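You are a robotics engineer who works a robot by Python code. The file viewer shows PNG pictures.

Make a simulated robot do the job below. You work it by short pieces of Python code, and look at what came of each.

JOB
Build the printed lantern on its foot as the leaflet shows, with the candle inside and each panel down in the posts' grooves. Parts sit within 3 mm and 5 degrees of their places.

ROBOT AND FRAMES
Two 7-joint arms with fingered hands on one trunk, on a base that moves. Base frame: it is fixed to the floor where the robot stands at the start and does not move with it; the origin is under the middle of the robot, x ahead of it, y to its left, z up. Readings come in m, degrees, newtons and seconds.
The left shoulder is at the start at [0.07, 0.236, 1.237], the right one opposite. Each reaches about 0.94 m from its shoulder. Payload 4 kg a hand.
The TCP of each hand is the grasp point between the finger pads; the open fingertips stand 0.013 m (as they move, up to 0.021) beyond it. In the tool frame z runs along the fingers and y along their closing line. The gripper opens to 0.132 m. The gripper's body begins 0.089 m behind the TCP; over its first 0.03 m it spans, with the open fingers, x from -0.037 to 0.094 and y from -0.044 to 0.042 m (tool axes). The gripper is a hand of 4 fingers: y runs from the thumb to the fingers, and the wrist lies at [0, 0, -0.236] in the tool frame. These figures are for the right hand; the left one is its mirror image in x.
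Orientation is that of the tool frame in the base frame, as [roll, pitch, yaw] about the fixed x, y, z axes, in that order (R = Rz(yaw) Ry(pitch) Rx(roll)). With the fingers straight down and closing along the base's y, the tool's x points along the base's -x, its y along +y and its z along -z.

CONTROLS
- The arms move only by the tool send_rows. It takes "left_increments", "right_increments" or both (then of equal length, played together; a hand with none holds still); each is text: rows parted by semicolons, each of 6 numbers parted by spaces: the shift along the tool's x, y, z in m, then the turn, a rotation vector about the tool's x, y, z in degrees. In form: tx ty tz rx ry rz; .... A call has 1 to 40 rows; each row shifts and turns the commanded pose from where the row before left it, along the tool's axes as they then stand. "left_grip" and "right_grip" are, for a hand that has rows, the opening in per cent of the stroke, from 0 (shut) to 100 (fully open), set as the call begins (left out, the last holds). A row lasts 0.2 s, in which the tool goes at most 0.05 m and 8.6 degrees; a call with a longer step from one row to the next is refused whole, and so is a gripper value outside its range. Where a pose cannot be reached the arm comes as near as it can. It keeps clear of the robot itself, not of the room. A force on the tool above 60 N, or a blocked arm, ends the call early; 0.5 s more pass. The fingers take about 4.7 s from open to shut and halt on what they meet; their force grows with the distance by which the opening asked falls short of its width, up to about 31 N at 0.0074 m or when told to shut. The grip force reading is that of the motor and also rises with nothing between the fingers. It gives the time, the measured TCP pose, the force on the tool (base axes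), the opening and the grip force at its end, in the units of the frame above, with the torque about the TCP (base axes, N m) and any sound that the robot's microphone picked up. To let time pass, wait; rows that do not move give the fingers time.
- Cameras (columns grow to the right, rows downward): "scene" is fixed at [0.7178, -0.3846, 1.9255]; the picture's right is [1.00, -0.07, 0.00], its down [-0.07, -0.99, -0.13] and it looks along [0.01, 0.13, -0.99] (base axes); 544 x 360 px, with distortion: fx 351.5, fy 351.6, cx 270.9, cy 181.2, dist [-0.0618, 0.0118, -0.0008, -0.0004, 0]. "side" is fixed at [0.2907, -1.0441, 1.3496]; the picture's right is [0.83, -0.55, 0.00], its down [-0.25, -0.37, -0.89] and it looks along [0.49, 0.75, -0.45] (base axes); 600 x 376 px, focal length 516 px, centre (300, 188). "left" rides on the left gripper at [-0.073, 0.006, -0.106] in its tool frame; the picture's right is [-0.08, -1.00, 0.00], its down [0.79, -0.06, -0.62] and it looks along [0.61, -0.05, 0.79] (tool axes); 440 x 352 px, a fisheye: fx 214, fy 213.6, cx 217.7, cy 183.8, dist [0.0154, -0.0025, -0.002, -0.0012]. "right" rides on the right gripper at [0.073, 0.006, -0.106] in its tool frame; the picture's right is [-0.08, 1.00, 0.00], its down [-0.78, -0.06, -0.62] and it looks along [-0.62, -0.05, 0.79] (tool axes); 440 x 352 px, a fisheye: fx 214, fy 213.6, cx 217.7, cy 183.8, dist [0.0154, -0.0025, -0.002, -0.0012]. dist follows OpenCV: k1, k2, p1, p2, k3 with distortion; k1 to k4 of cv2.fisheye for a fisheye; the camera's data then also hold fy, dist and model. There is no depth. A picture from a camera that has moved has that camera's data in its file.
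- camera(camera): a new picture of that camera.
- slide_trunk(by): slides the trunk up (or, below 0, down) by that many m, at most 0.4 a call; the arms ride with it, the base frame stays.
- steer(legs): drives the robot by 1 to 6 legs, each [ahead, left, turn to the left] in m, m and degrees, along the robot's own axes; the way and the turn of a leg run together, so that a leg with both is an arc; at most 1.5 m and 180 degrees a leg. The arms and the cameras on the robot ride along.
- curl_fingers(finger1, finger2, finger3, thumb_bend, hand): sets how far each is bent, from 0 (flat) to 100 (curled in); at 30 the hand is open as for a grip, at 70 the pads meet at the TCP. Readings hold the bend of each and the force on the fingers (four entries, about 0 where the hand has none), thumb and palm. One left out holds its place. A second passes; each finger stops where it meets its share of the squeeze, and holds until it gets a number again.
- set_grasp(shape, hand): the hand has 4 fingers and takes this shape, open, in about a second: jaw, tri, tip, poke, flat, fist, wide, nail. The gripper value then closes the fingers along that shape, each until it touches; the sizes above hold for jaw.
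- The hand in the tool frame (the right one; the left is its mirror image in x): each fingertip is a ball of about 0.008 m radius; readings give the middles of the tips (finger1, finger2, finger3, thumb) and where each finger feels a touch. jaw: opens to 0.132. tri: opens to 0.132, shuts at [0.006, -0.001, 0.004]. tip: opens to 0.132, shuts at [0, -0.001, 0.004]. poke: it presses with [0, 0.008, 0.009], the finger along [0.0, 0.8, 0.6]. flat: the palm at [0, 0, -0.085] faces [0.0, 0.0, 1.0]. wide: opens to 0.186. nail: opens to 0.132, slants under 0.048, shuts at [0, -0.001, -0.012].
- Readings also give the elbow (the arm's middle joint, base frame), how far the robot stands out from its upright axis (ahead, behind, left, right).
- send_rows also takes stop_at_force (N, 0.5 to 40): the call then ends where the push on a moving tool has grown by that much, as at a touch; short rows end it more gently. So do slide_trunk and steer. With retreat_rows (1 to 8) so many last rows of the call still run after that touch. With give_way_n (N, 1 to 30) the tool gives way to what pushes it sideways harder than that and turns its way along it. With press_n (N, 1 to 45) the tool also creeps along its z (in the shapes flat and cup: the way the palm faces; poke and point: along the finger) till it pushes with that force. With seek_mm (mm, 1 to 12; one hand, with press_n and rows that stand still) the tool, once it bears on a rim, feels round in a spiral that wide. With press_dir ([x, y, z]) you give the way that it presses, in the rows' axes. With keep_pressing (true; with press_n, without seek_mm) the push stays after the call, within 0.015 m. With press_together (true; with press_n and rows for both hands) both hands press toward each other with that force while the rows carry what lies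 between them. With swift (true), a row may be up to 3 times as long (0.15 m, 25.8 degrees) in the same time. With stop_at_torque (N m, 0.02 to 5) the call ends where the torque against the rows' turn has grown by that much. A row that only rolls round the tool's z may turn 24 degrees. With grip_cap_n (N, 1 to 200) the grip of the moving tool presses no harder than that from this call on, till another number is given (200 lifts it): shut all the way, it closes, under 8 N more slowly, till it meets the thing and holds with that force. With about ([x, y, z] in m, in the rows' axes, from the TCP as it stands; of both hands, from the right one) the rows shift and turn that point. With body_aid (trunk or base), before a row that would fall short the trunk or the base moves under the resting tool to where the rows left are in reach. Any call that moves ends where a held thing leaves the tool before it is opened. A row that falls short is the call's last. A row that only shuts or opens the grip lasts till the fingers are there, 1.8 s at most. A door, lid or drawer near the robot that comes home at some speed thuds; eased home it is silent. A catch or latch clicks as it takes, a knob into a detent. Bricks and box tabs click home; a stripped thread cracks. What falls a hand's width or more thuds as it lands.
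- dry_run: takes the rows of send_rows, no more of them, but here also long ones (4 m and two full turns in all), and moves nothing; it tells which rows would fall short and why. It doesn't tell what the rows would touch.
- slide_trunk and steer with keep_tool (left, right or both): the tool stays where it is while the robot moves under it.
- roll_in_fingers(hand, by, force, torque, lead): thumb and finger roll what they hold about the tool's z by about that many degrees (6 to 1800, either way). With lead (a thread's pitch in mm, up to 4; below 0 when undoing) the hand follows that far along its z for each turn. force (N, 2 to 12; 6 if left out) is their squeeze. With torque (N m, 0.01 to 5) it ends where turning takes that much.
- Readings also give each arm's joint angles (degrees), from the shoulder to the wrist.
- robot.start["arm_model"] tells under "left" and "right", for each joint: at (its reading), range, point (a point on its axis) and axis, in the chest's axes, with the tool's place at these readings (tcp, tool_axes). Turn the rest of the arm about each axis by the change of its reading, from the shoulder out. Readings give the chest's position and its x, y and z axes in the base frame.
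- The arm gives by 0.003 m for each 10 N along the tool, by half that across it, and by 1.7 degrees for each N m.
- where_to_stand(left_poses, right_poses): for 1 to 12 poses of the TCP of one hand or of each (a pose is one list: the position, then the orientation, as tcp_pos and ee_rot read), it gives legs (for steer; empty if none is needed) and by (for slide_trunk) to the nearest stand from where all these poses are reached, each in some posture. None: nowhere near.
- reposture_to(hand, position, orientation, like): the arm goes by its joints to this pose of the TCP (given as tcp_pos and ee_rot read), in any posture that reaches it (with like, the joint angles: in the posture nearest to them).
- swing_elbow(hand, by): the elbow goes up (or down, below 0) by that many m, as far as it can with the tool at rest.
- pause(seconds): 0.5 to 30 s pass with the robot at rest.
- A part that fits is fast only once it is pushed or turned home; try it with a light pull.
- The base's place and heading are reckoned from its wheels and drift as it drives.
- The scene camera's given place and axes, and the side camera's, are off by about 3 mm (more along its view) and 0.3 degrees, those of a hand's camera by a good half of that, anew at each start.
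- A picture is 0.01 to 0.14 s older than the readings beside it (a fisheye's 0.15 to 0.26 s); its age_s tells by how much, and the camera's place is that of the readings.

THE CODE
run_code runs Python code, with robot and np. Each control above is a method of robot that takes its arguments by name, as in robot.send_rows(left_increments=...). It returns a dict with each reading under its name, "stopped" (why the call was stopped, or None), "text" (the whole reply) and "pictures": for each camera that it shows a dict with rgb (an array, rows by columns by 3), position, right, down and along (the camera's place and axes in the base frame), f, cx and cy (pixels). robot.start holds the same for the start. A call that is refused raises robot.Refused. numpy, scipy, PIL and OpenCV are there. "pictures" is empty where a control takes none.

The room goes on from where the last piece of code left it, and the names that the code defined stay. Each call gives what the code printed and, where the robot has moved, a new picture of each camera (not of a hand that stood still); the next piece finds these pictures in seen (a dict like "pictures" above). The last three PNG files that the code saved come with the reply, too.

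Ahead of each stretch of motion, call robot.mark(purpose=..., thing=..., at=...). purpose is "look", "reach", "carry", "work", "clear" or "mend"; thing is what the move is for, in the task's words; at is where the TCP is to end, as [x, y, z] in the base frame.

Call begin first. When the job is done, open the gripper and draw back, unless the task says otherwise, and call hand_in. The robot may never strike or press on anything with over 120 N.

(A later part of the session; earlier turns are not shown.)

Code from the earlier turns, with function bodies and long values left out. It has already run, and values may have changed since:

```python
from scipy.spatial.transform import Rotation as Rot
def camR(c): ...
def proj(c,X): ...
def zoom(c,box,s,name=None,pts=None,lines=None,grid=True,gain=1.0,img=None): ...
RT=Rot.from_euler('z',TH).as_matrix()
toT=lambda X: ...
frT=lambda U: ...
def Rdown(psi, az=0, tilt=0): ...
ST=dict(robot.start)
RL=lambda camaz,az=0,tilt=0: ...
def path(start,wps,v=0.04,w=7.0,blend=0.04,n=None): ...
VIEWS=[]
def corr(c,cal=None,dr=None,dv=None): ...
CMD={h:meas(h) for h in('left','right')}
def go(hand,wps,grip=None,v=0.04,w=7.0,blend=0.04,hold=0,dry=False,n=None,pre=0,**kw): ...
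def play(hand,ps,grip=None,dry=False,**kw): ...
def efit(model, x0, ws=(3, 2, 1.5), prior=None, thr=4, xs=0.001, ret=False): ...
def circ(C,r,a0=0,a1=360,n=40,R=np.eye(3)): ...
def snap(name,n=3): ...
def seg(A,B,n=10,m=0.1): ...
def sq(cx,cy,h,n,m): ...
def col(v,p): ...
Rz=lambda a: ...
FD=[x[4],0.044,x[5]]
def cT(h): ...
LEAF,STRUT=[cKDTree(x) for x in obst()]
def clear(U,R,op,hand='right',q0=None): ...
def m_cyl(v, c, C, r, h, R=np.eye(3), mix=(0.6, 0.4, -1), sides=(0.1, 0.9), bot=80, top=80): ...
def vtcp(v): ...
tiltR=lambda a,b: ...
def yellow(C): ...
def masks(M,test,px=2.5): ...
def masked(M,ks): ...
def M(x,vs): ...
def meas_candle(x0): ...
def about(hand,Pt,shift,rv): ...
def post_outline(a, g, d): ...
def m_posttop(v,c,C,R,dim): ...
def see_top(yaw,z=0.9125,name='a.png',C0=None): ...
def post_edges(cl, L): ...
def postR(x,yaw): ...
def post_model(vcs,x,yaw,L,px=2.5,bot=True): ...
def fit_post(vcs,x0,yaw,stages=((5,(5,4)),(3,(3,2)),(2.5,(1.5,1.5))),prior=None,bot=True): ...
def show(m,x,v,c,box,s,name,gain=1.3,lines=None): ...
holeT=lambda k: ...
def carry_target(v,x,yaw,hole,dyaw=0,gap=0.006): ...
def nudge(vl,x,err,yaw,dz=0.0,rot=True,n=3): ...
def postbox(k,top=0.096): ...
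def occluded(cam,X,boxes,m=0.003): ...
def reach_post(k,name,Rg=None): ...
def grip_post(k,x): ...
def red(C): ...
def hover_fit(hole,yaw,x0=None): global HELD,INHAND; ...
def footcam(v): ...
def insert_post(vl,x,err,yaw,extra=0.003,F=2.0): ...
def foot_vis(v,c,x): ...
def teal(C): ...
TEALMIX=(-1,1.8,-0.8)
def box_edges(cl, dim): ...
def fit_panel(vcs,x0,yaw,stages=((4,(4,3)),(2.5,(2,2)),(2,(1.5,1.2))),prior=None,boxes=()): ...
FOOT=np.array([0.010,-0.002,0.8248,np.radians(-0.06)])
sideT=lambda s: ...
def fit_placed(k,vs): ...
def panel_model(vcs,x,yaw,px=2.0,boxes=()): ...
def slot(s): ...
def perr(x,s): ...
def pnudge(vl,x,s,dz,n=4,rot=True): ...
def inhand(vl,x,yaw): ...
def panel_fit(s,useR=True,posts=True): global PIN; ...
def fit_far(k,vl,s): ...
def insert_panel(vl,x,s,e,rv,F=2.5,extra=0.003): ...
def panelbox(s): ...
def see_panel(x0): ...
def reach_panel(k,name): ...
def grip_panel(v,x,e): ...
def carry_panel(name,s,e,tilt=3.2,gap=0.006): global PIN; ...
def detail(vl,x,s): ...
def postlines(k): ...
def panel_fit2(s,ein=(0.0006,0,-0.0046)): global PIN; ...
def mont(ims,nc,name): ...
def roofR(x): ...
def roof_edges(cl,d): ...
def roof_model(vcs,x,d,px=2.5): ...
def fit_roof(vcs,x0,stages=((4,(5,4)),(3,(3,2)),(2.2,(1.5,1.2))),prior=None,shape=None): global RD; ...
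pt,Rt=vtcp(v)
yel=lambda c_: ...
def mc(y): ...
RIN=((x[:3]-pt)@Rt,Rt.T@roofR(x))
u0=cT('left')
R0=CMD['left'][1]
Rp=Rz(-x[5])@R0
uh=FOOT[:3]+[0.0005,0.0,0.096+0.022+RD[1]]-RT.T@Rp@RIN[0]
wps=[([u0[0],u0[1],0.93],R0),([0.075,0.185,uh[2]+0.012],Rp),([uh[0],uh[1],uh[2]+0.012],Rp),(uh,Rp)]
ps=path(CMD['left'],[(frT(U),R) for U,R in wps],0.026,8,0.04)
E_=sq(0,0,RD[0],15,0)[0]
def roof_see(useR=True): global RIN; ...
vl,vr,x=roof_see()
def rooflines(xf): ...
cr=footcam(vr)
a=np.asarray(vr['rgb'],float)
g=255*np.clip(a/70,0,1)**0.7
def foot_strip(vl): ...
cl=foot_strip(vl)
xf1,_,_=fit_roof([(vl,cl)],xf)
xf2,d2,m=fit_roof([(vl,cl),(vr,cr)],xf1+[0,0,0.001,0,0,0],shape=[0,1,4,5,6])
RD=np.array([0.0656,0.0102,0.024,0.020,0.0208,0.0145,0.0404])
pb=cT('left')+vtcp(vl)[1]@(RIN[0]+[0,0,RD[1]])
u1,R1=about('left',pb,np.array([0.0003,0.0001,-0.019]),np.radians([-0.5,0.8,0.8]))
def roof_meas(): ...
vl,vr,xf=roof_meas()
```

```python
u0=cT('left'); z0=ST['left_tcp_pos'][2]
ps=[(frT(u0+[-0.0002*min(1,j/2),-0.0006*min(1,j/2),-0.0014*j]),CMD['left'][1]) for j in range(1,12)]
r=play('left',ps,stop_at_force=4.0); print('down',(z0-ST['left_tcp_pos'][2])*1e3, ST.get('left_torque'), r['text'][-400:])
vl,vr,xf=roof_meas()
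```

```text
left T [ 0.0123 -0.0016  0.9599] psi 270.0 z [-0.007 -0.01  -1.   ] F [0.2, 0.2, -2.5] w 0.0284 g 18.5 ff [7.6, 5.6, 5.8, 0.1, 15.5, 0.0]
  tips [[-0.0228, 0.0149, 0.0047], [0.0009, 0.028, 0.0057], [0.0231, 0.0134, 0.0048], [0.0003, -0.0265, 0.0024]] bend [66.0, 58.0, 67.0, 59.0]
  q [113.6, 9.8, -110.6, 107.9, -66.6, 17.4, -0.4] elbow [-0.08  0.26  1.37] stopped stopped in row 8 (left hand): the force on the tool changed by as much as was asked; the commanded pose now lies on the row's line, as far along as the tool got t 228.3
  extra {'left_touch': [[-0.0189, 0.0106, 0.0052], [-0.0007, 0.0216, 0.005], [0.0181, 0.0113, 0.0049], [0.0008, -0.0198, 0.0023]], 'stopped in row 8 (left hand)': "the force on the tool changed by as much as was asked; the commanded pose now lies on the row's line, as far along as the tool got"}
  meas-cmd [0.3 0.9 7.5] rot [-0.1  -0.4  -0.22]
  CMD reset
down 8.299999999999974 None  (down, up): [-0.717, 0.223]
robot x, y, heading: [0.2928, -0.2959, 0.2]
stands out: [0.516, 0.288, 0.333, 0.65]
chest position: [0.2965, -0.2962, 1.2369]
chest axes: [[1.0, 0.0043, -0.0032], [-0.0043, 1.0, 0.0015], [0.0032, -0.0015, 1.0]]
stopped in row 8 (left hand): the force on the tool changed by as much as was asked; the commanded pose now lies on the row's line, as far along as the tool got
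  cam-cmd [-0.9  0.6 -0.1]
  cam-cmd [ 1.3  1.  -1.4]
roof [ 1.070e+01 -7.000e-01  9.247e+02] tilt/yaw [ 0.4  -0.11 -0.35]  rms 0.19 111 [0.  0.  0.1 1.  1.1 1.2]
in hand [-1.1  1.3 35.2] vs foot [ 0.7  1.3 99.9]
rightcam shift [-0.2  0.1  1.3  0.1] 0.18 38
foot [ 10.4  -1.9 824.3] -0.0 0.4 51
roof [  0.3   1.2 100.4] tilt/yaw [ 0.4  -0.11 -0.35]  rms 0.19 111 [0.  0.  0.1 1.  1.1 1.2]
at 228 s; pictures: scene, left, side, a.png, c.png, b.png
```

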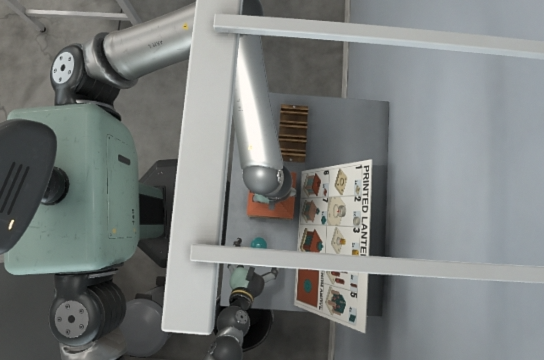

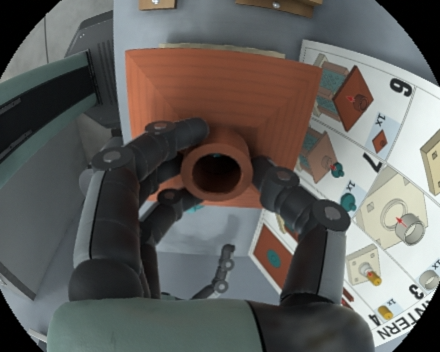

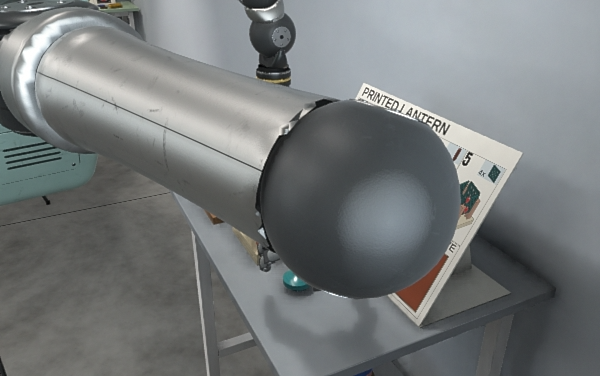

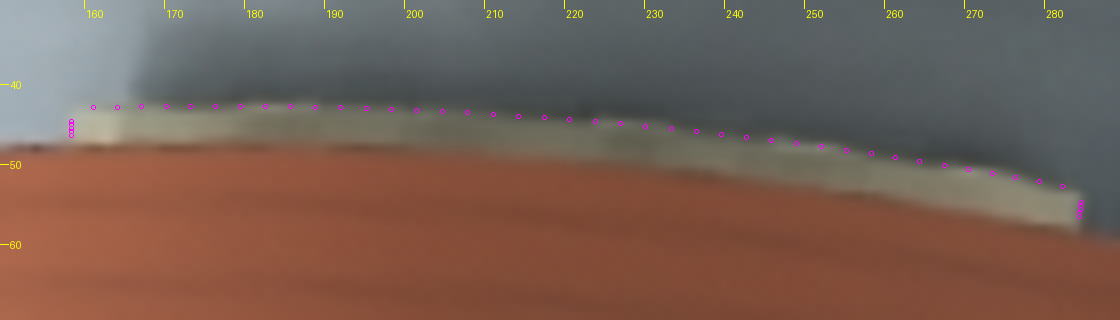

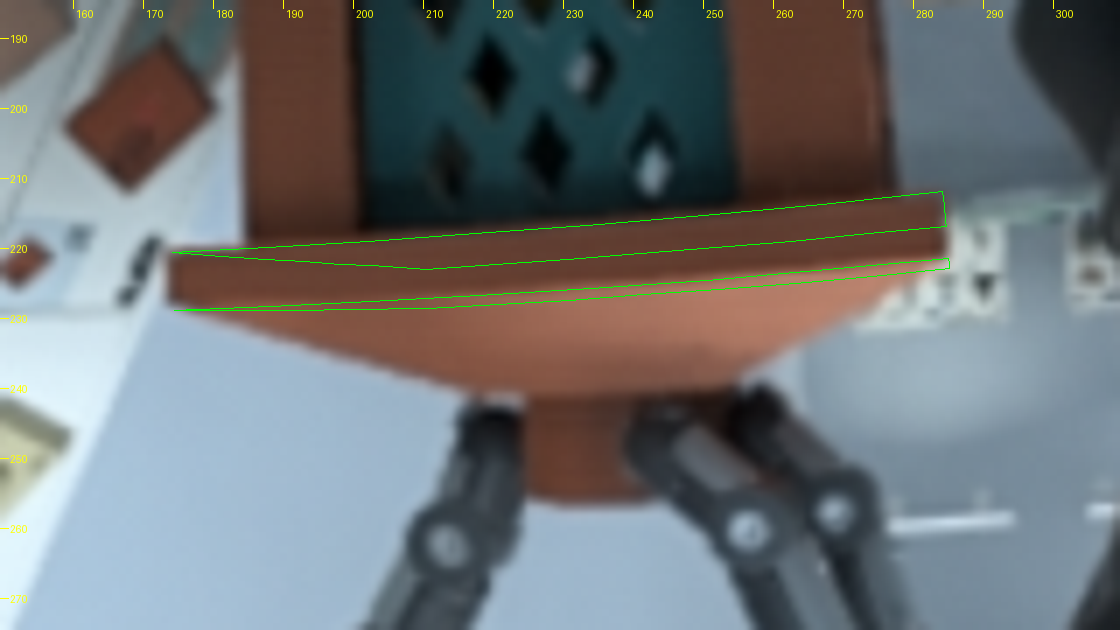

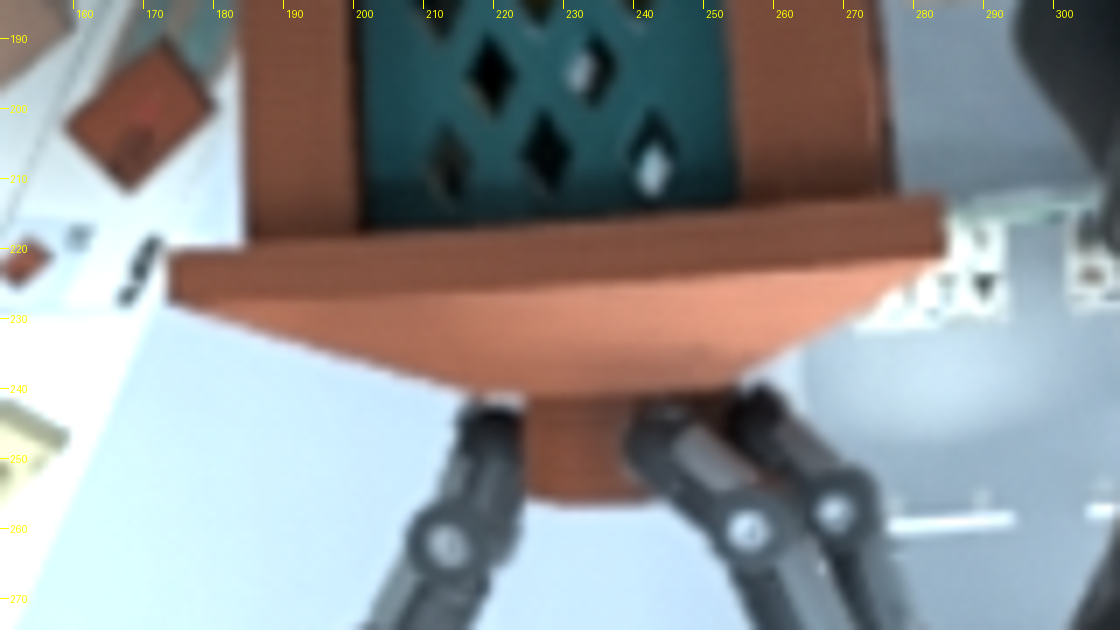

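```python
K0=np.array([-0.0174,-0.1567,0.825]); ims=[]; KV=[]
vs=snap('scene',6)
for i,v_ in enumerate(VIEWS):
    c=corr(v_); p=proj(c,K0[None])[0]; H,W=v_['rgb'].shape[:2]
    if 15<p[0]<W-15 and 15<p[1]<H-15 and teal(col(v_,p[None]))[0]:
        print(i,v_['name'],c['position'].round(3),p.round(0)); KV.append(i)
```

```text
2 left [-0.079  0.277  1.106] [228. 255.]
3 right [-0.068 -0.342  1.036] [240. 198.]
4 side [-0.328 -0.804  1.35 ] [297. 273.]
5 scene [ 0.008 -0.09   1.921] [258. 245.]
6 right [-0.063 -0.341  0.926] [253. 271.]
9 side [-0.328 -0.804  1.35 ] [297. 273.]
12 side [-0.328 -0.804  1.35 ] [297. 273.]
16 side [-0.328 -0.804  1.35 ] [297. 273.]
18 side [-0.328 -0.804  1.35 ] [297. 273.]
22 side [-0.328 -0.804  1.35 ] [297. 273.]
26 side [-0.328 -0.804  1.35 ] [297. 273.]
27 scene [ 0.008 -0.09   1.921] [258. 245.]
32 scene [ 0.008 -0.09   1.921] [258. 245.]
35 right [-0.057 -0.295  0.928] [218.  96.]
36 left [-0.079  0.277  1.107] [228. 255.]
38 scene [ 0.008 -0.09   1.921] [258. 245.]
39 left [-0.071  0.211  0.994] [230. 286.]
40 left [-0.071  0.211  0.994] [230. 286.]
41 right [-0.057 -0.296  0.928] [218.  96.]
42 left [-0.06   0.213  1.029] [231. 271.]
43 right [-0.057 -0.296  0.928] [218.  96.]
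45 right [-0.057 -0.296  0.928] [219.  97.]
47 right [-0.057 -0.296  0.928] [219.  97.]
49 right [-0.057 -0.296  0.928] [219.  97.]
51 right [-0.057 -0.296  0.928] [219.  97.]
53 right [-0.057 -0.296  0.928] [219.  97.]
54 left [-0.067  0.262  0.993] [227. 296.]
55 left [-0.067  0.262  0.994] [227. 296.]
57 right [-0.057 -0.296  0.928] [219.  97.]
59 right [-0.057 -0.296  0.928] [219.  97.]
61 right [-0.057 -0.296  0.928] [219.  97.]
63 right [-0.057 -0.296  0.928] [219.  97.]
66 left [-0.02   0.044  1.019] [37. 61.]
67 right [-0.056 -0.296  0.927] [219.  97.]
68 left [-0.02   0.043  1.015] [35. 62.]
69 right [-0.056 -0.296  0.927] [219.  96.]
70 left [-0.018  0.041  1.002] [29. 65.]
71 right [-0.056 -0.296  0.927] [219.  97.]
75 right [-0.057 -0.297  0.927] [219.  98.]
77 right [-0.057 -0.297  0.927] [219.  98.]
79 right [-0.057 -0.297  0.927] [219.  98.]
81 right [-0.057 -0.297  0.927] [219.  97.]
83 left [-0.062 -0.049  1.128] [147.  71.]
84 right [-0.057 -0.297  0.927] [219.  98.]
85 left [-0.063 -0.046  1.116] [148.  73.]
86 right [-0.057 -0.297  0.927] [219.  98.]
87 left [-0.062 -0.048  1.02 ] [115.  87.]
88 right [-0.057 -0.297  0.927] [219.  98.]
91 left [-0.064  0.041  1.119] [95. 76.]
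92 right [-0.057 -0.296  0.927] [219.  97.]
93 left [-0.065  0.043  1.111] [92. 78.]
94 right [-0.057 -0.297  0.927] [219.  98.]
95 left [-0.064  0.043  1.11 ] [91. 77.]
96 right [-0.057 -0.297  0.927] [219.  97.]
98 right [-0.057 -0.297  0.927] [219.  98.]
99 scene [ 0.008 -0.09   1.921] [258. 245.]
101 right [-0.057 -0.297  0.927] [219.  98.]
105 right [-0.057 -0.296  0.927] [219.  97.]
107 right [-0.057 -0.297  0.927] [219.  98.]
109 right [-0.057 -0.297  0.927] [219.  98.]
112 left [-0.036  0.071  1.122] [225. 183.]
113 right [-0.058 -0.296  0.928] [217.  97.]
114 left [-0.036  0.071  1.122] [225. 183.]
115 right [-0.058 -0.296  0.928] [217.  97.]
116 left [-0.036  0.073  1.117] [224. 186.]
117 right [-0.058 -0.296  0.928] [217.  97.]
119 right [-0.057 -0.296  0.927] [219.  97.]
120 left [-0.035  0.072  1.022] [220. 229.]
121 right [-0.057 -0.296  0.927] [218.  97.]
124 scene [ 0.008 -0.09   1.921] [258. 245.]
126 right [-0.057 -0.295  0.927] [219.  97.]
127 right [-0.057 -0.295  0.927] [219.  97.]
129 right [-0.057 -0.295  0.927] [219.  97.]
131 right [-0.057 -0.296  0.927] [219.  97.]
132 scene [ 0.008 -0.09   1.921] [258. 245.]
at 228 s; pictures: none, as the robot has not moved
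```

```python
ids=[3,6,131,39,87,85,93,26,132]; ims=[]
def tcam(v_):
    if 'fc' in v_:
        c=dict(v_['fc']); R=Rz(FOOT[3]); c['position']=R@c['position']+FOOT[:3]; c['right'],c['down'],c['along']=camR(c)@R.T; return c
    return corr(v_)
for i in ids:
    c=tcam(VIEWS[i]); p=proj(c,K0[None]-[0,0,0.005])[0]; h=max(12,int(0.04*c['f']/np.linalg.norm(c['position']-K0)))
    ims.append(zoom(c,(p[0]-h,p[1]-h,p[0]+h,p[1]+h),230/h,gain=1.3))
mont(ims,3,'a.png')
```

```text
at 228 s; pictures: a.png
```

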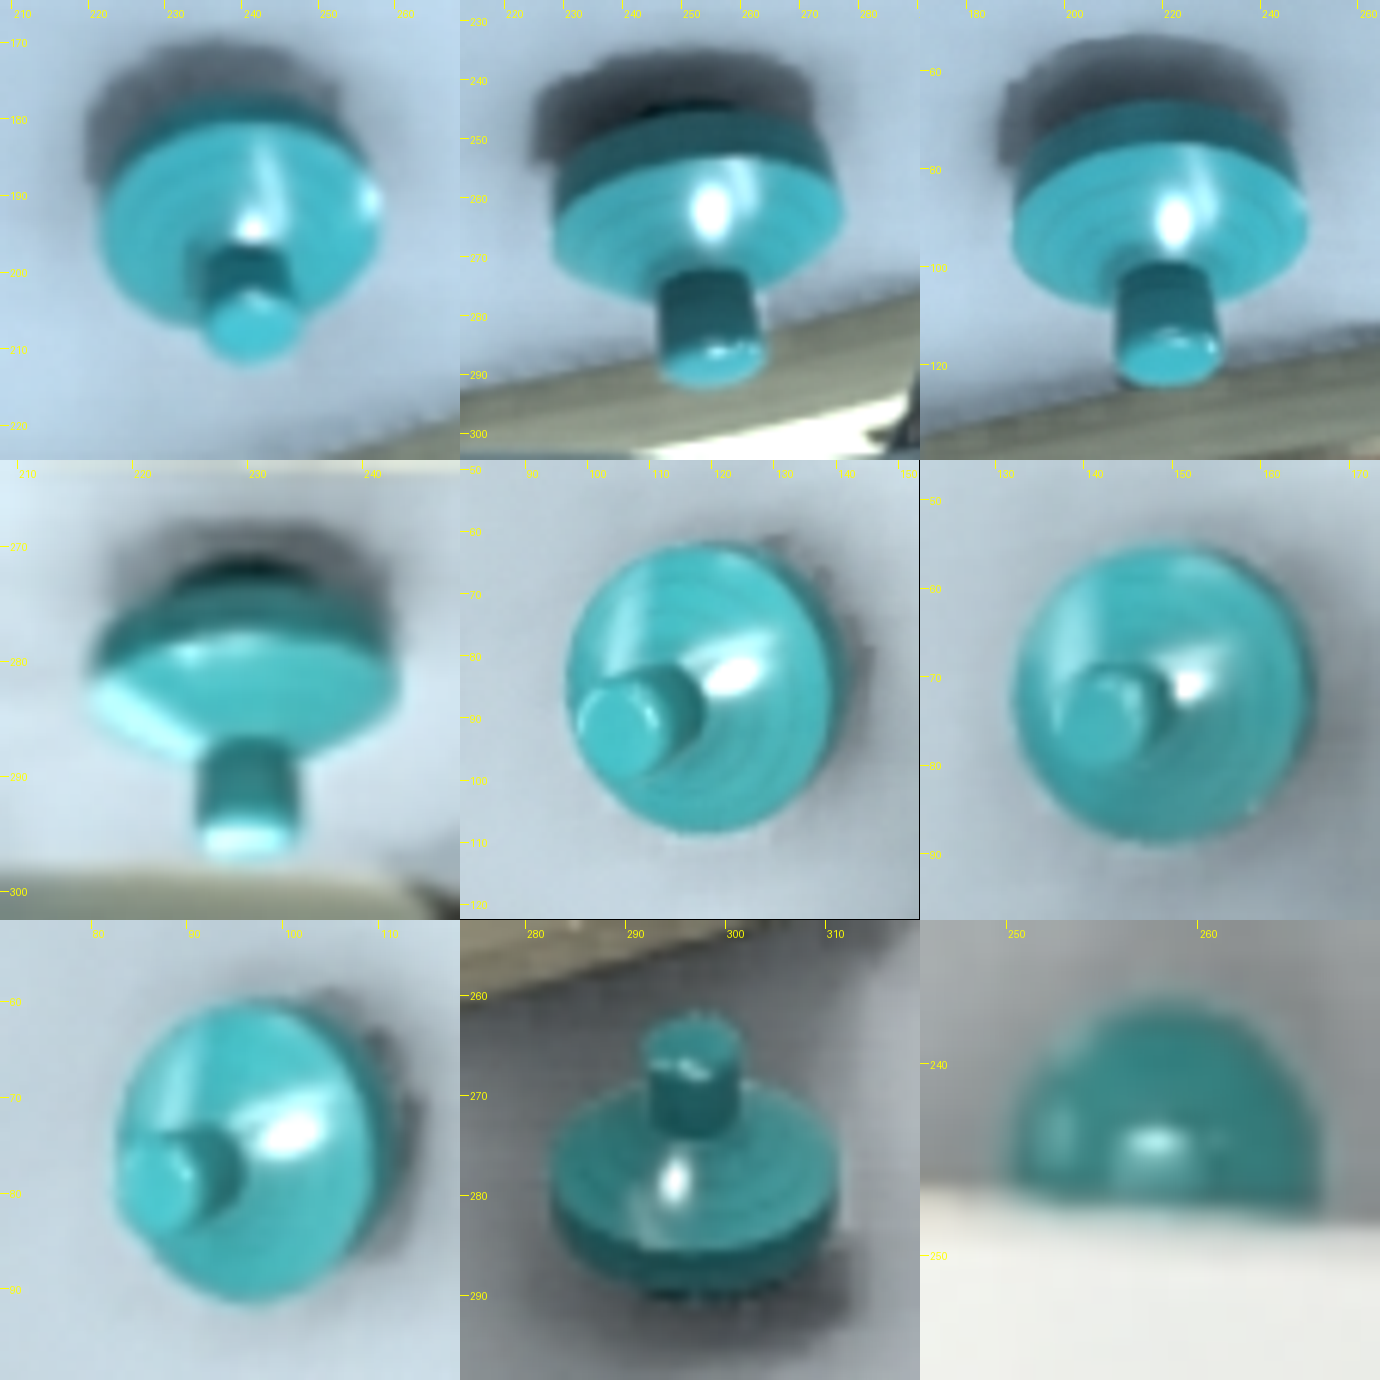

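```python
def knobR(x): return Rot.from_rotvec([x[3],x[4],0]).as_matrix()
# pose: centre of the band's top; d: rb,tb,rs,hs0,hs1,rp,hp
def knob_edges(p,d):
    rb,tb,rs,h0,h1,rp,hp=d; Z=np.array([0,0,1.]); az=np.degrees(np.arctan2(p[1],p[0])); D=np.hypot(p[0],p[1]); el=np.degrees(np.arctan2(p[2],D)); E=[]
    X,T,dd=circ(0*Z,rb,az-70,az+70,20); E.append((X,T,np.tile(-Z,(20,1))+0.2*dd,'in'))
    X,T,dd=circ(-tb*Z,rb,az-80,az+80,24); E.append((X,T,dd-0.3*Z,'sil'))
    if el>45: X,T,dd=circ(0*Z,rb,az+95,az+265,24); E.append((X,T,dd,'sil'))
    X,T,dd=circ(h0*Z,rs,az-50,az+50,8); E.append((X,T,np.tile(Z,(8,1)),'in'))
    X,T,dd=circ(h1*Z,rs-0.0008,az+120,az+240,10); E.append((X,T,dd+0.3*Z,'sil'))
    for r,za,zb in((rb,-0.1*tb,-0.9*tb),(rs,h0+0.002,h1-0.003)):
        al=np.degrees(np.arccos(min(r/D,1)))
        for s in(-1,1):
            a=np.radians(az+s*al); dd=np.array([np.cos(a),np.sin(a),0]); X,T=seg(r*dd+za*Z,r*dd+zb*Z,8,0); E.append((X,T,np.tile(dd,(8,1)),'sil'))
    return E
def knob_model(vcs,x,d,px=2.5,off=None):
    R=knobR(x); items=[]
    for j,(v,c) in enumerate(vcs):
        C=x[:3]+(0 if off is None else off[j]); pl=R.T@(c['position']-C); ks=[]
        for X,T,Oo,kind in knob_edges(pl,d):
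            Xw=X@R.T+C; p=proj(c,Xw); tg=proj(c,Xw+1e-4*T@R.T)-p; n=np.stack([tg[:,1],-tg[:,0]],1); n/=np.linalg.norm(n,axis=1)[:,None]; n*=np.sign(((proj(c,Xw+1e-4*Oo@R.T)-p)*n).sum(1))[:,None]
            ci,co=col(v,p-px*n),col(v,p+px*n)
            if kind=='sil': k=teal(ci)&~teal(co); o=dict(mix=TEALMIX,sign=-1,thr=2.5)
            else: k=teal(ci)&teal(co)&(co.sum(1)<0.85*ci.sum(1)); o=dict(mix=(.3,1,.3),sign=-1)
            ks.append((k,o))
        items.append((v,c,pl,ks))
    def model(y,dd=d,off=off):
        R=knobR(y); return [(v,c,X[k]@R.T+y[:3]+(0 if off is None else off[j]),T[k]@R.T,dict(o,out=Oo[k]@R.T)) for j,(v,c,pl,ks) in enumerate(items) for (X,T,Oo,_),(k,o) in zip(knob_edges(pl,dd),ks) if k.any()]
    return model
ids=[3,6,131,39,87,85,93,26,42]; vcs=[(VIEWS[i],tcam(VIEWS[i])) for i in ids]
xk=np.array([-0.0174,-0.1567,0.8195,0,0]); KD=np.array([0.024,0.008,0.008,0.008,0.024,0.0135,0.012]); off=np.zeros((len(ids),3))
for px,ws in((4,(4,3)),(3,(3,2)),(2.2,(2,1.5)),(2,(1.5,1.2))):
    m0=knob_model(vcs,xk,KD,px,off); un=lambda y:(np.r_[y[:3],0,0],np.r_[y[3:8],KD[5:]],y[8:].reshape(-1,3)); m=lambda y:m0(*un(y))
    y,i=efit(m,np.r_[xk[:3],KD[:5],off.ravel()],ws=ws,prior=lambda y:y[8:]/0.001); xk,KD,off=un(y); print((xk[:3]*1e3).round(1),(KD*1e3).round(1),round(i['rms'],2),i['n'])
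print((off*1e3).round(1))
ims=[]
for j,(v_,c) in enumerate(vcs):
    p=proj(c,K0[None]-[0,0,0.005])[0]; h=max(12,int(0.04*c['f']/np.linalg.norm(c['position']-K0)))
    ims.append(zoom(c,(p[0]-h,p[1]-h,p[0]+h,p[1]+h),230/h,gain=1.5,pts=np.vstack([e[2] for e in m(y) if e[0] is v_]),lines=[circ(xk[:3]+off[j]-[0,0,KD[1]+KD[6]],KD[5])[0]]))
mont(ims,3,'a.png')
```

```text
[ -18.1 -157.   820.5] [24.1  8.8  8.  10.8 24.8 13.5 12. ] 0.32 758
[ -18.1 -156.8  820.6] [24.1  8.9  7.9 10.8 24.9 13.5 12. ] 0.27 774
[ -18.2 -156.8  820.7] [24.1  8.9  7.9 10.7 24.9 13.5 12. ] 0.27 781
[ -18.2 -156.9  820.8] [24.2  8.8  7.9 10.7 24.9 13.5 12. ] 0.27 775
[[ 0.4 -1.1 -0.1]
 [ 0.4  0.3 -1.5]
 [-0.8 -1.9  0.8]
 [ 1.5 -1.1 -2.2]
 [ 0.   1.4  2.4]
 [-0.2  1.   3.1]
 [-0.2  1.6  1.4]
 [-0.2  0.2 -0.8]
 [-0.4 -0.6 -2.2]]
at 228 s; pictures: a.png
```

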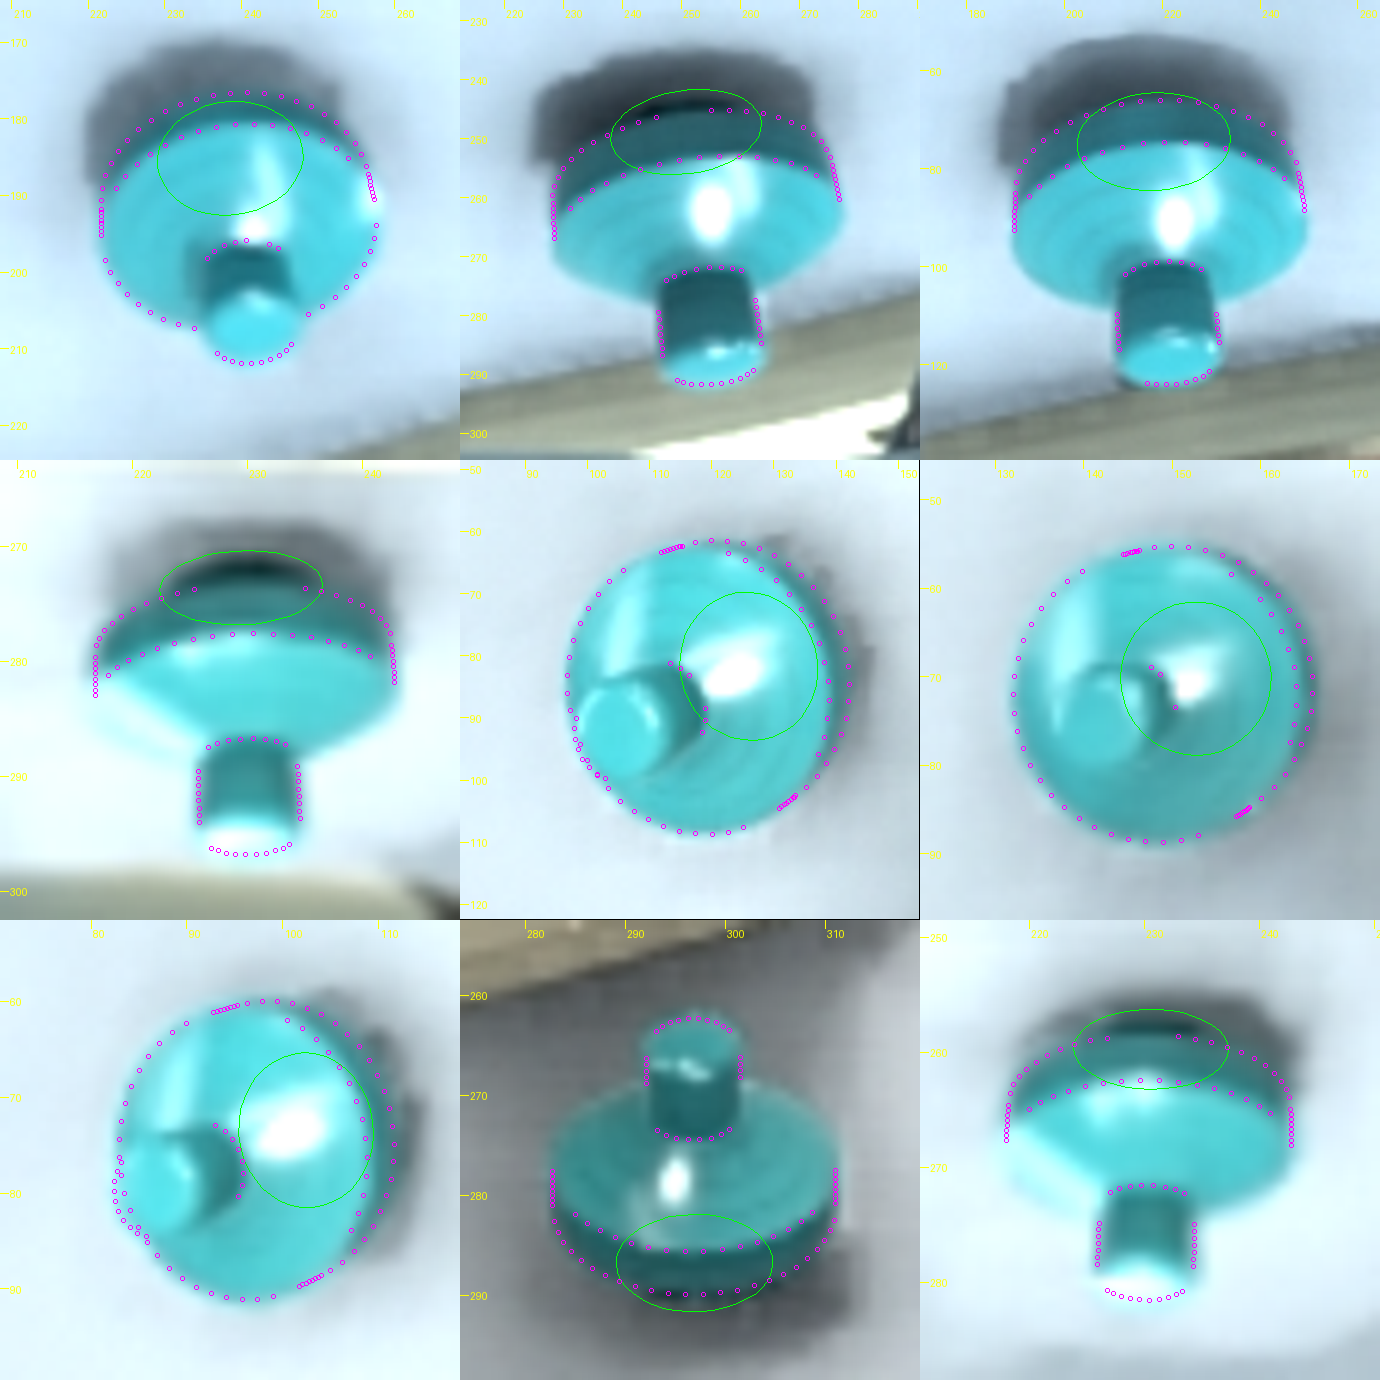

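```python
u0=cT('left'); R0=CMD['left'][1]; up=np.array([0.0,0.20,0.985]); RLP=RL(90,90,25)
print(clear(up,RLP,0.09,'left',ST['left_joint angles']))
wps=[([u0[0],u0[1],1.008],R0),(up,RLP)]
go('left',wps,v=0.03,w=8,blend=0.025,dry=True)
robot.mark(purpose='clear',thing='roof',at=[float(t) for t in frT(up)])
go('left',[],hold=1,grip=0.056)
vl,vr,xf=roof_meas(); VL_REL=vl; XF_REL=xf
go('left',wps,v=0.03,w=8,blend=0.025,grip=0.095)
vl,vr=snap('left'),snap('right'); cr=footcam(vr)
zoom(cr,(150,120,310,275),6,'c.png',lines=rooflines(xf)); zoom(corr(vl),(150,100,300,260),6,'a.png',lines=rooflines(xf+np.r_[FOOT[:3],0,0,0]))
```

```text
{'wall': 313, 'leaf': 163, 'strut': 458, 'tab': 163, 'arm': 313, 'q': array([ 116.,   58., -117.,  116.,  -59.,   26.,  -36.]), 'e': np.float64(0.0)}
11 every row is in reach
left fingertips at the last pose, as now bent (base frame): [[0.741, -0.079, 0.97], [0.726, -0.098, 0.98], [0.738, -0.121, 0.99], [0.78, -0.104, 0.982]]
left T [ 0.0123 -0.0015  0.9595] psi 270.1 z [-0.007 -0.01  -1.   ] F [-0.3, 0.1, 0.3] w 0.0577 g 0.0 ff [0.0, 0.1, 0.1, 0.1, 0.1, 0.0]
  tips [[-0.0224, 0.0358, 0.0053], [0.0, 0.0381, 0.0053], [0.0225, 0.0358, 0.0051], [-0.0001, -0.0374, 0.0022]] bend [53.0, 52.0, 53.0, 52.0]
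  q [113.5, 9.8, -110.6, 107.9, -66.6, 17.3, -0.4] elbow [-0.08  0.26  1.37] stopped None t 230.0
  extra {'left_mean force': [0.03, -0.22, -0.41], 'right_mean force': [0.14, -0.11, 0.03]}
  meas-cmd [-0.   0.1 -0.4] rot [-0.1  -0.4  -0.12]
  cam-cmd [-1.1  0.7 -0.5]
  cam-cmd [ 1.1  1.1 -1.2]
roof [ 1.070e+01 -6.000e-01  9.247e+02] tilt/yaw [ 0.39  0.04 -0.37]  rms 0.18 115 [0.  0.  0.1 0.9 1.2 1.2]
in hand [-1.1  1.2 34.8] vs foot [ 0.7  1.4 99.9]
rightcam shift [0.  0.1 1.1 0.1] 0.23 38
foot [ 10.1  -1.5 824.6] 0.04 0.28 51
roof [  0.6   0.9 100.2] tilt/yaw [ 0.39  0.04 -0.42]  rms 0.18 115 [0.  0.  0.1 0.9 1.2 1.2]
left T [-0.0012  0.1994  0.985 ] psi 270.1 z [ 0.004 -0.424 -0.906] F [0.0, -0.5, -0.3] w 0.0924 g 0.0 ff [0.0, 0.0, 0.0, 0.1, 0.1, 0.0]
  tips [[-0.0222, 0.0548, 0.0057], [-0.0001, 0.0548, 0.0057], [0.0232, 0.055, 0.0051], [-0.0003, -0.0569, 0.004]] bend [41.0, 41.0, 41.0, 43.0]
  q [115.2, 58.8, -116.1, 117.2, -59.6, 25.0, -35.5] elbow [-0.24  0.49  1.31] stopped None t 233.4
  meas-cmd [-1.2 -0.6  0. ] rot [-0.1  -0.18  0.18]
  cam-cmd [-0.  -0.5 -2.4]
  cam-cmd [ 1.2  0.3 -0. ]
rightcam shift [0.  0.1 0.7 0.1] 0.23 32
at 233 s; pictures: scene, left, side, b.png, c.png, a.png
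```

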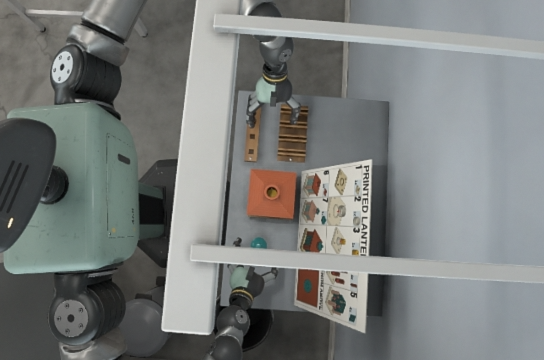

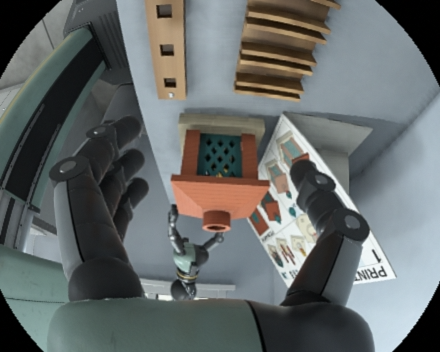

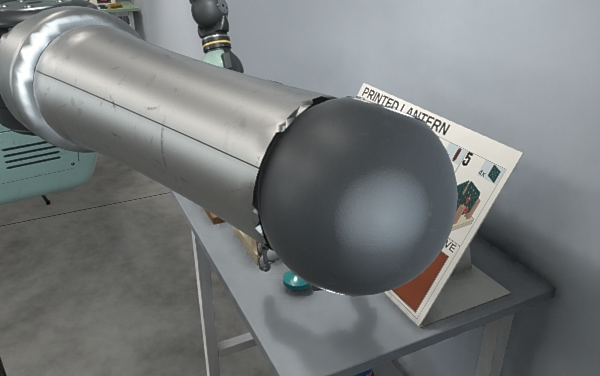

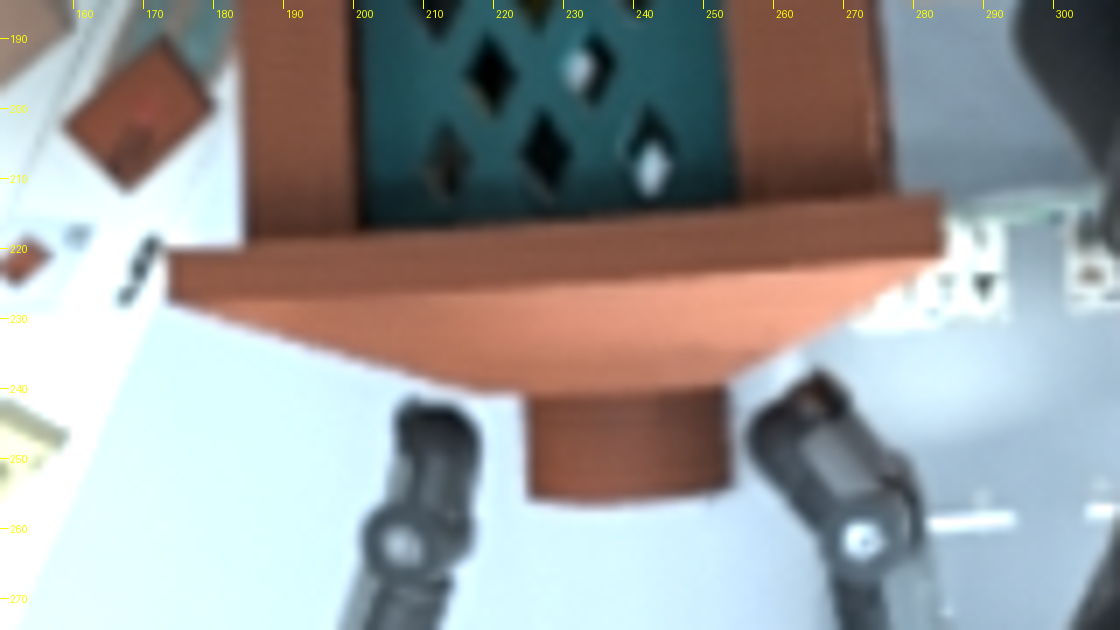

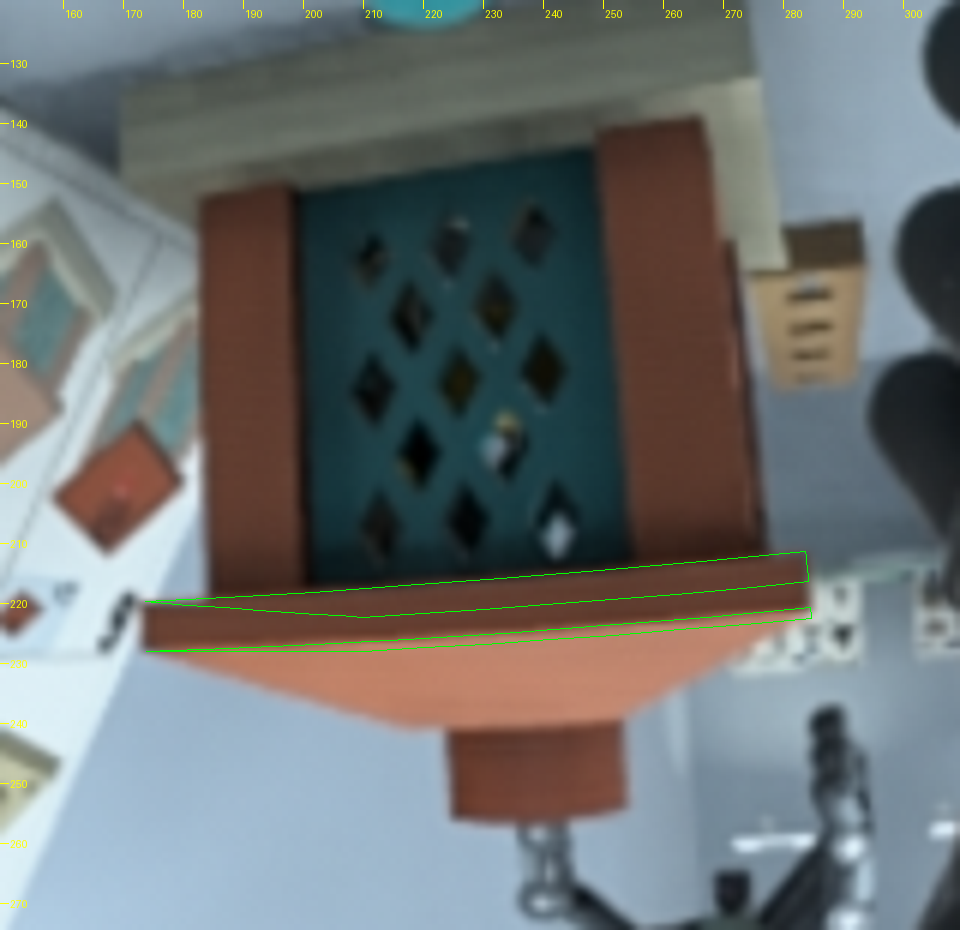

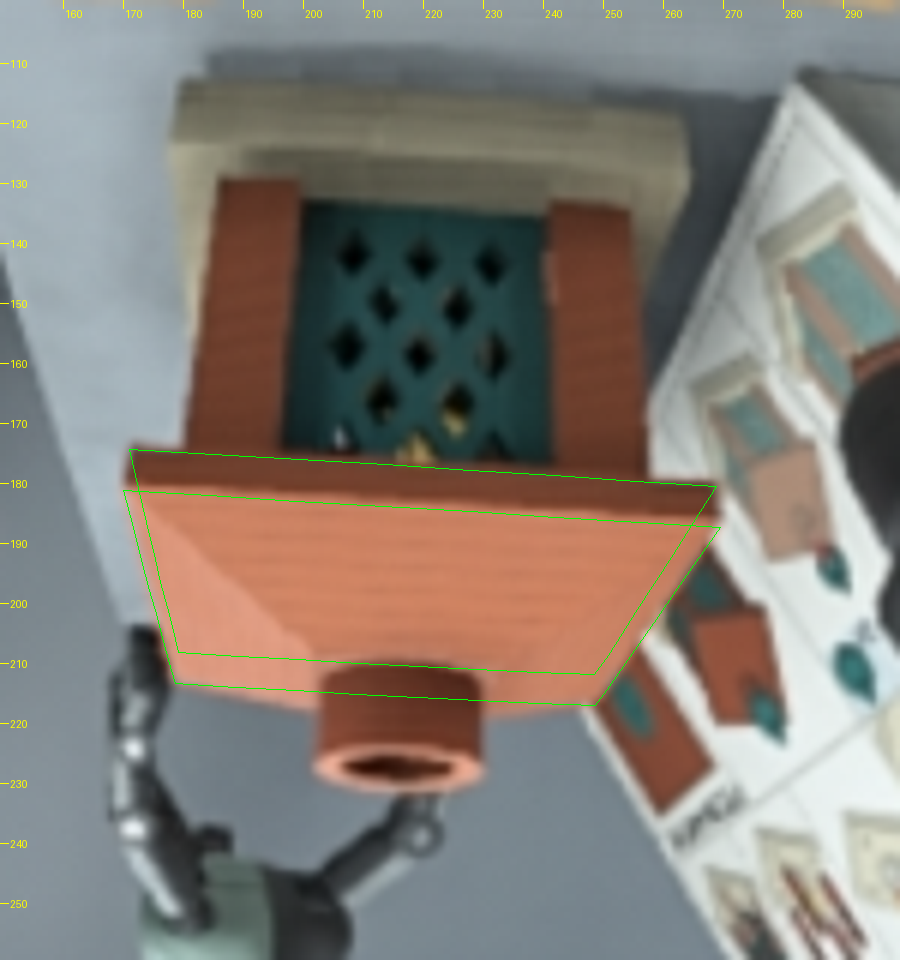

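```python
VL_PARK=vl; VR_LAST=vr; RFC=None
Rk=Rdown(255); uk=np.array([-0.0184,-0.1572,0.8192])
print(clear(uk,Rk,0.072,'right',ST['right_joint angles']))
go('right',[([uk[0],uk[1]-0.002,0.858],Rk),(uk,Rk),([uk[0],uk[1],1.0],Rk),([0.01,0,1.005],Rk),([0.01,0,0.97],Rk)],v=0.03,w=8,blend=0.02,dry=True)
robot.mark(purpose='reach',thing='knob',at=[float(t) for t in frT(uk)])
go('right',[([uk[0],uk[1]-0.001,0.852],Rk),(uk,Rk)],v=0.022,w=8,blend=0.018,grip=0.072)
vr=snap('right'); c=corr(vr); pt,Rt=vtcp(vr)
def fit_knob(vcs,x0,stages=((4,(5,4)),(3,(3,2)),(2.2,(1.5,1.2))),prior=None,shape=None):
    x=np.array(x0,float); d=KD.copy(); sh=list(shape or [])
    def un(y):
        dd=d.copy(); dd[sh]=y[5:]; return y[:5],dd
    for px,ws in stages:
        m0=knob_model(vcs,x,d,px); m=lambda y:m0(*un(y)); y,i=efit(m,np.r_[x,d[sh]],ws=ws,prior=prior); x,d=un(y)
    print('knob',(x[:3]*1e3).round(1),'tilt',np.degrees(x[3:]).round(2),(d*1e3).round(1) if sh else '','rms %.2f'%i['rms'],i['n'],(i['sg']*1e3).round(1))
    return x,d,(lambda x_:m0(x_,d))
x,d,m=fit_knob([(vr,c)],xk-[0,0,0.001,0,0],prior=lambda y:[y[3]/0.003,y[4]/0.003],shape=[1,2,3,4])
print('band middle in tool',((x[:3]-[0,0,d[1]/2]-pt)@Rt*1e3).round(1))
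show(m,x,vr,c,(130,100,310,240),6,'c.png',gain=1.1)
```

```text
{'wall': 333, 'leaf': 71, 'strut': 105, 'tab': 6, 'arm': 189, 'q': array([  97.,   34., -120.,  123.,  -64.,   -9.,   18.]), 'e': np.float64(0.0)}
21 every row is in reach
right fingertips at the last pose, as now bent (base frame): [[0.673, -0.296, 0.964], [0.682, -0.275, 0.964], [0.691, -0.254, 0.964], [0.795, -0.323, 0.966]]
right T [-0.0177 -0.1568  0.8173] psi 254.8 z [-0.004 -0.001 -1.   ] F [0.3, 0.4, 0.9] w 0.0725 g 0.1 ff [0.0, 0.1, 0.0, 0.1, 0.1, 0.1]
  tips [[0.0229, 0.0439, 0.0066], [0.0001, 0.0444, 0.0041], [-0.0226, 0.0442, 0.0051], [0.0001, -0.0455, 0.0045]] bend [48.0, 48.0, 48.0, 48.0]
  q [95.4, 34.9, -118.9, 123.0, -65.6, -9.9, 18.1] elbow [-0.01 -0.41  1.25] stopped None t 236.3
  meas-cmd [ 0.7  0.4 -1.9] rot [-0.04  0.22 -0.2 ]
  cam-cmd [ 0.3 -0.  -0.2]
knob [ -17.7 -157.8  822.7] tilt [-0.01 -0.28] [24.2  9.2  8.1 10.5 23.9 13.5 12. ] rms 0.24 85 [0.1 0.1 0.2 2.6 3.8 0.2 0.3 0.6 0.4]
band middle in tool [ 0.8 -0.5 -0. ]
at 236 s; pictures: scene, right, side, c.png
```

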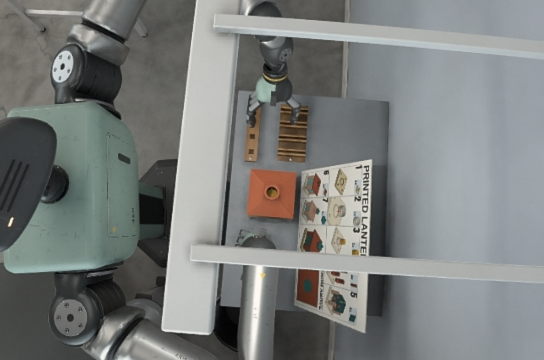

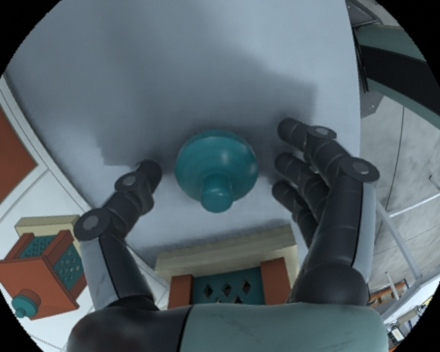

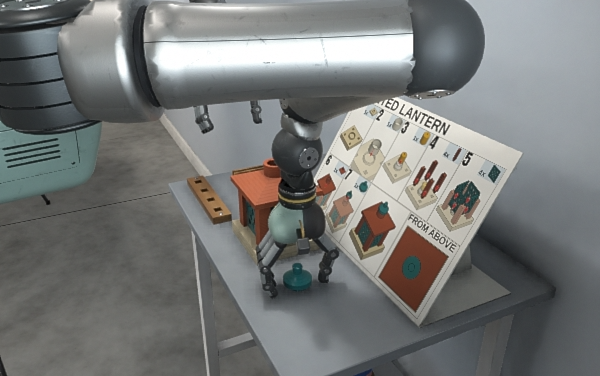

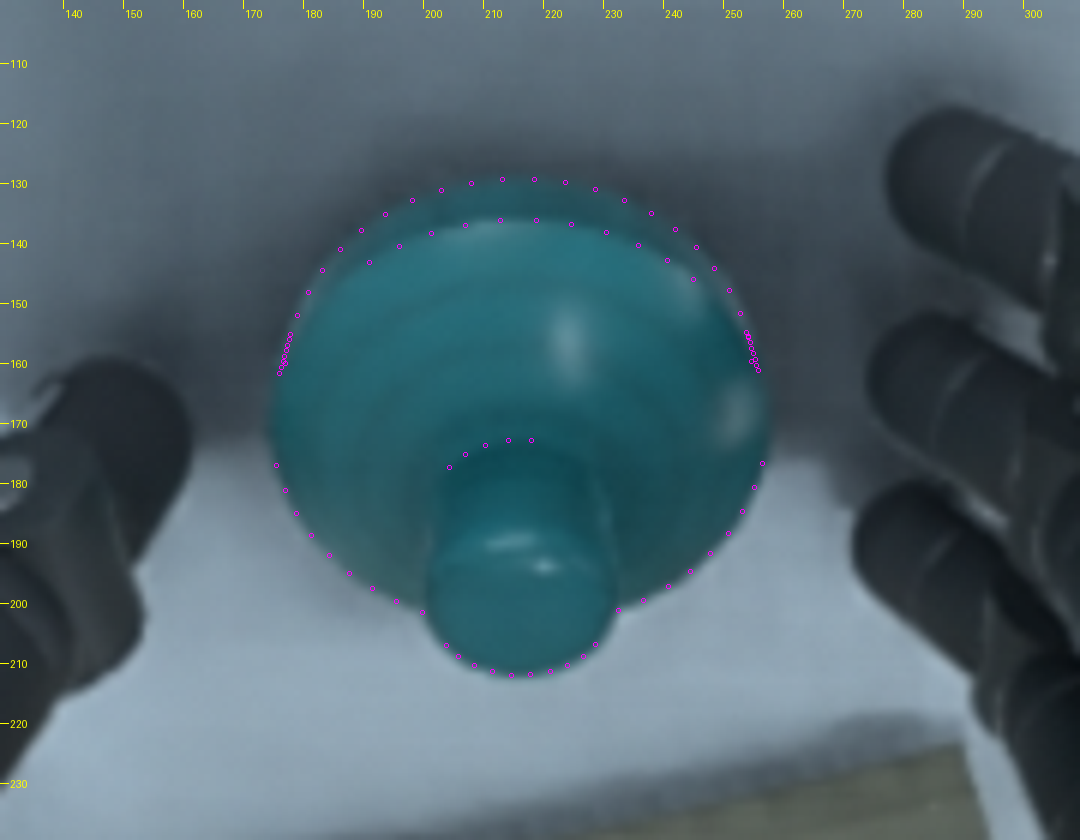

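```python
vsd=snap('side',6); csd=corr(vsd)
x,d,m=fit_knob([(vr,c),(vsd,csd),(VR_LAST,corr(VR_LAST)),(VIEWS[87],tcam(VIEWS[87])),(VIEWS[93],tcam(VIEWS[93]))],xk,prior=lambda y:[y[3]/0.001,y[4]/0.001],shape=[0,1,2,3,4])
print('band middle in tool',((x[:3]-[0,0,d[1]/2]-pt)@Rt*1e3).round(1),pt)
tips=np.array(ST['right_fingertips'])@Rt.T+pt
def ball(P,r,cam):
    a=np.linspace(0,2*np.pi,24)[:,None]; return P+r*(np.cos(a)*cam['right']+np.sin(a)*cam['down'])
zoom(csd,(250,240,345,305),12,'a.png',gain=1.6,pts=np.vstack([e[2] for e in m(x) if e[0] is vsd]),lines=[ball(t,0.008,csd) for t in tips])
zoom(c,(120,100,320,240),6,'c.png',gain=1.2,pts=np.vstack([e[2] for e in m(x) if e[0] is vr]),lines=[ball(t,0.008,c) for t in tips])
```

```text
knob [ -17.6 -156.7  821.1] tilt [-0.35 -0.06] [24.5  8.9  7.7 10.  25.  13.5 12. ] rms 0.46 380 [0.  0.  0.1 2.8 1.6 0.  0.1 0.1 0.2 0.1]
band middle in tool [-0.3 -0.4  1.5] [-0.01798224 -0.15694467  0.81815573]
at 236 s; pictures: a.png, c.png
```

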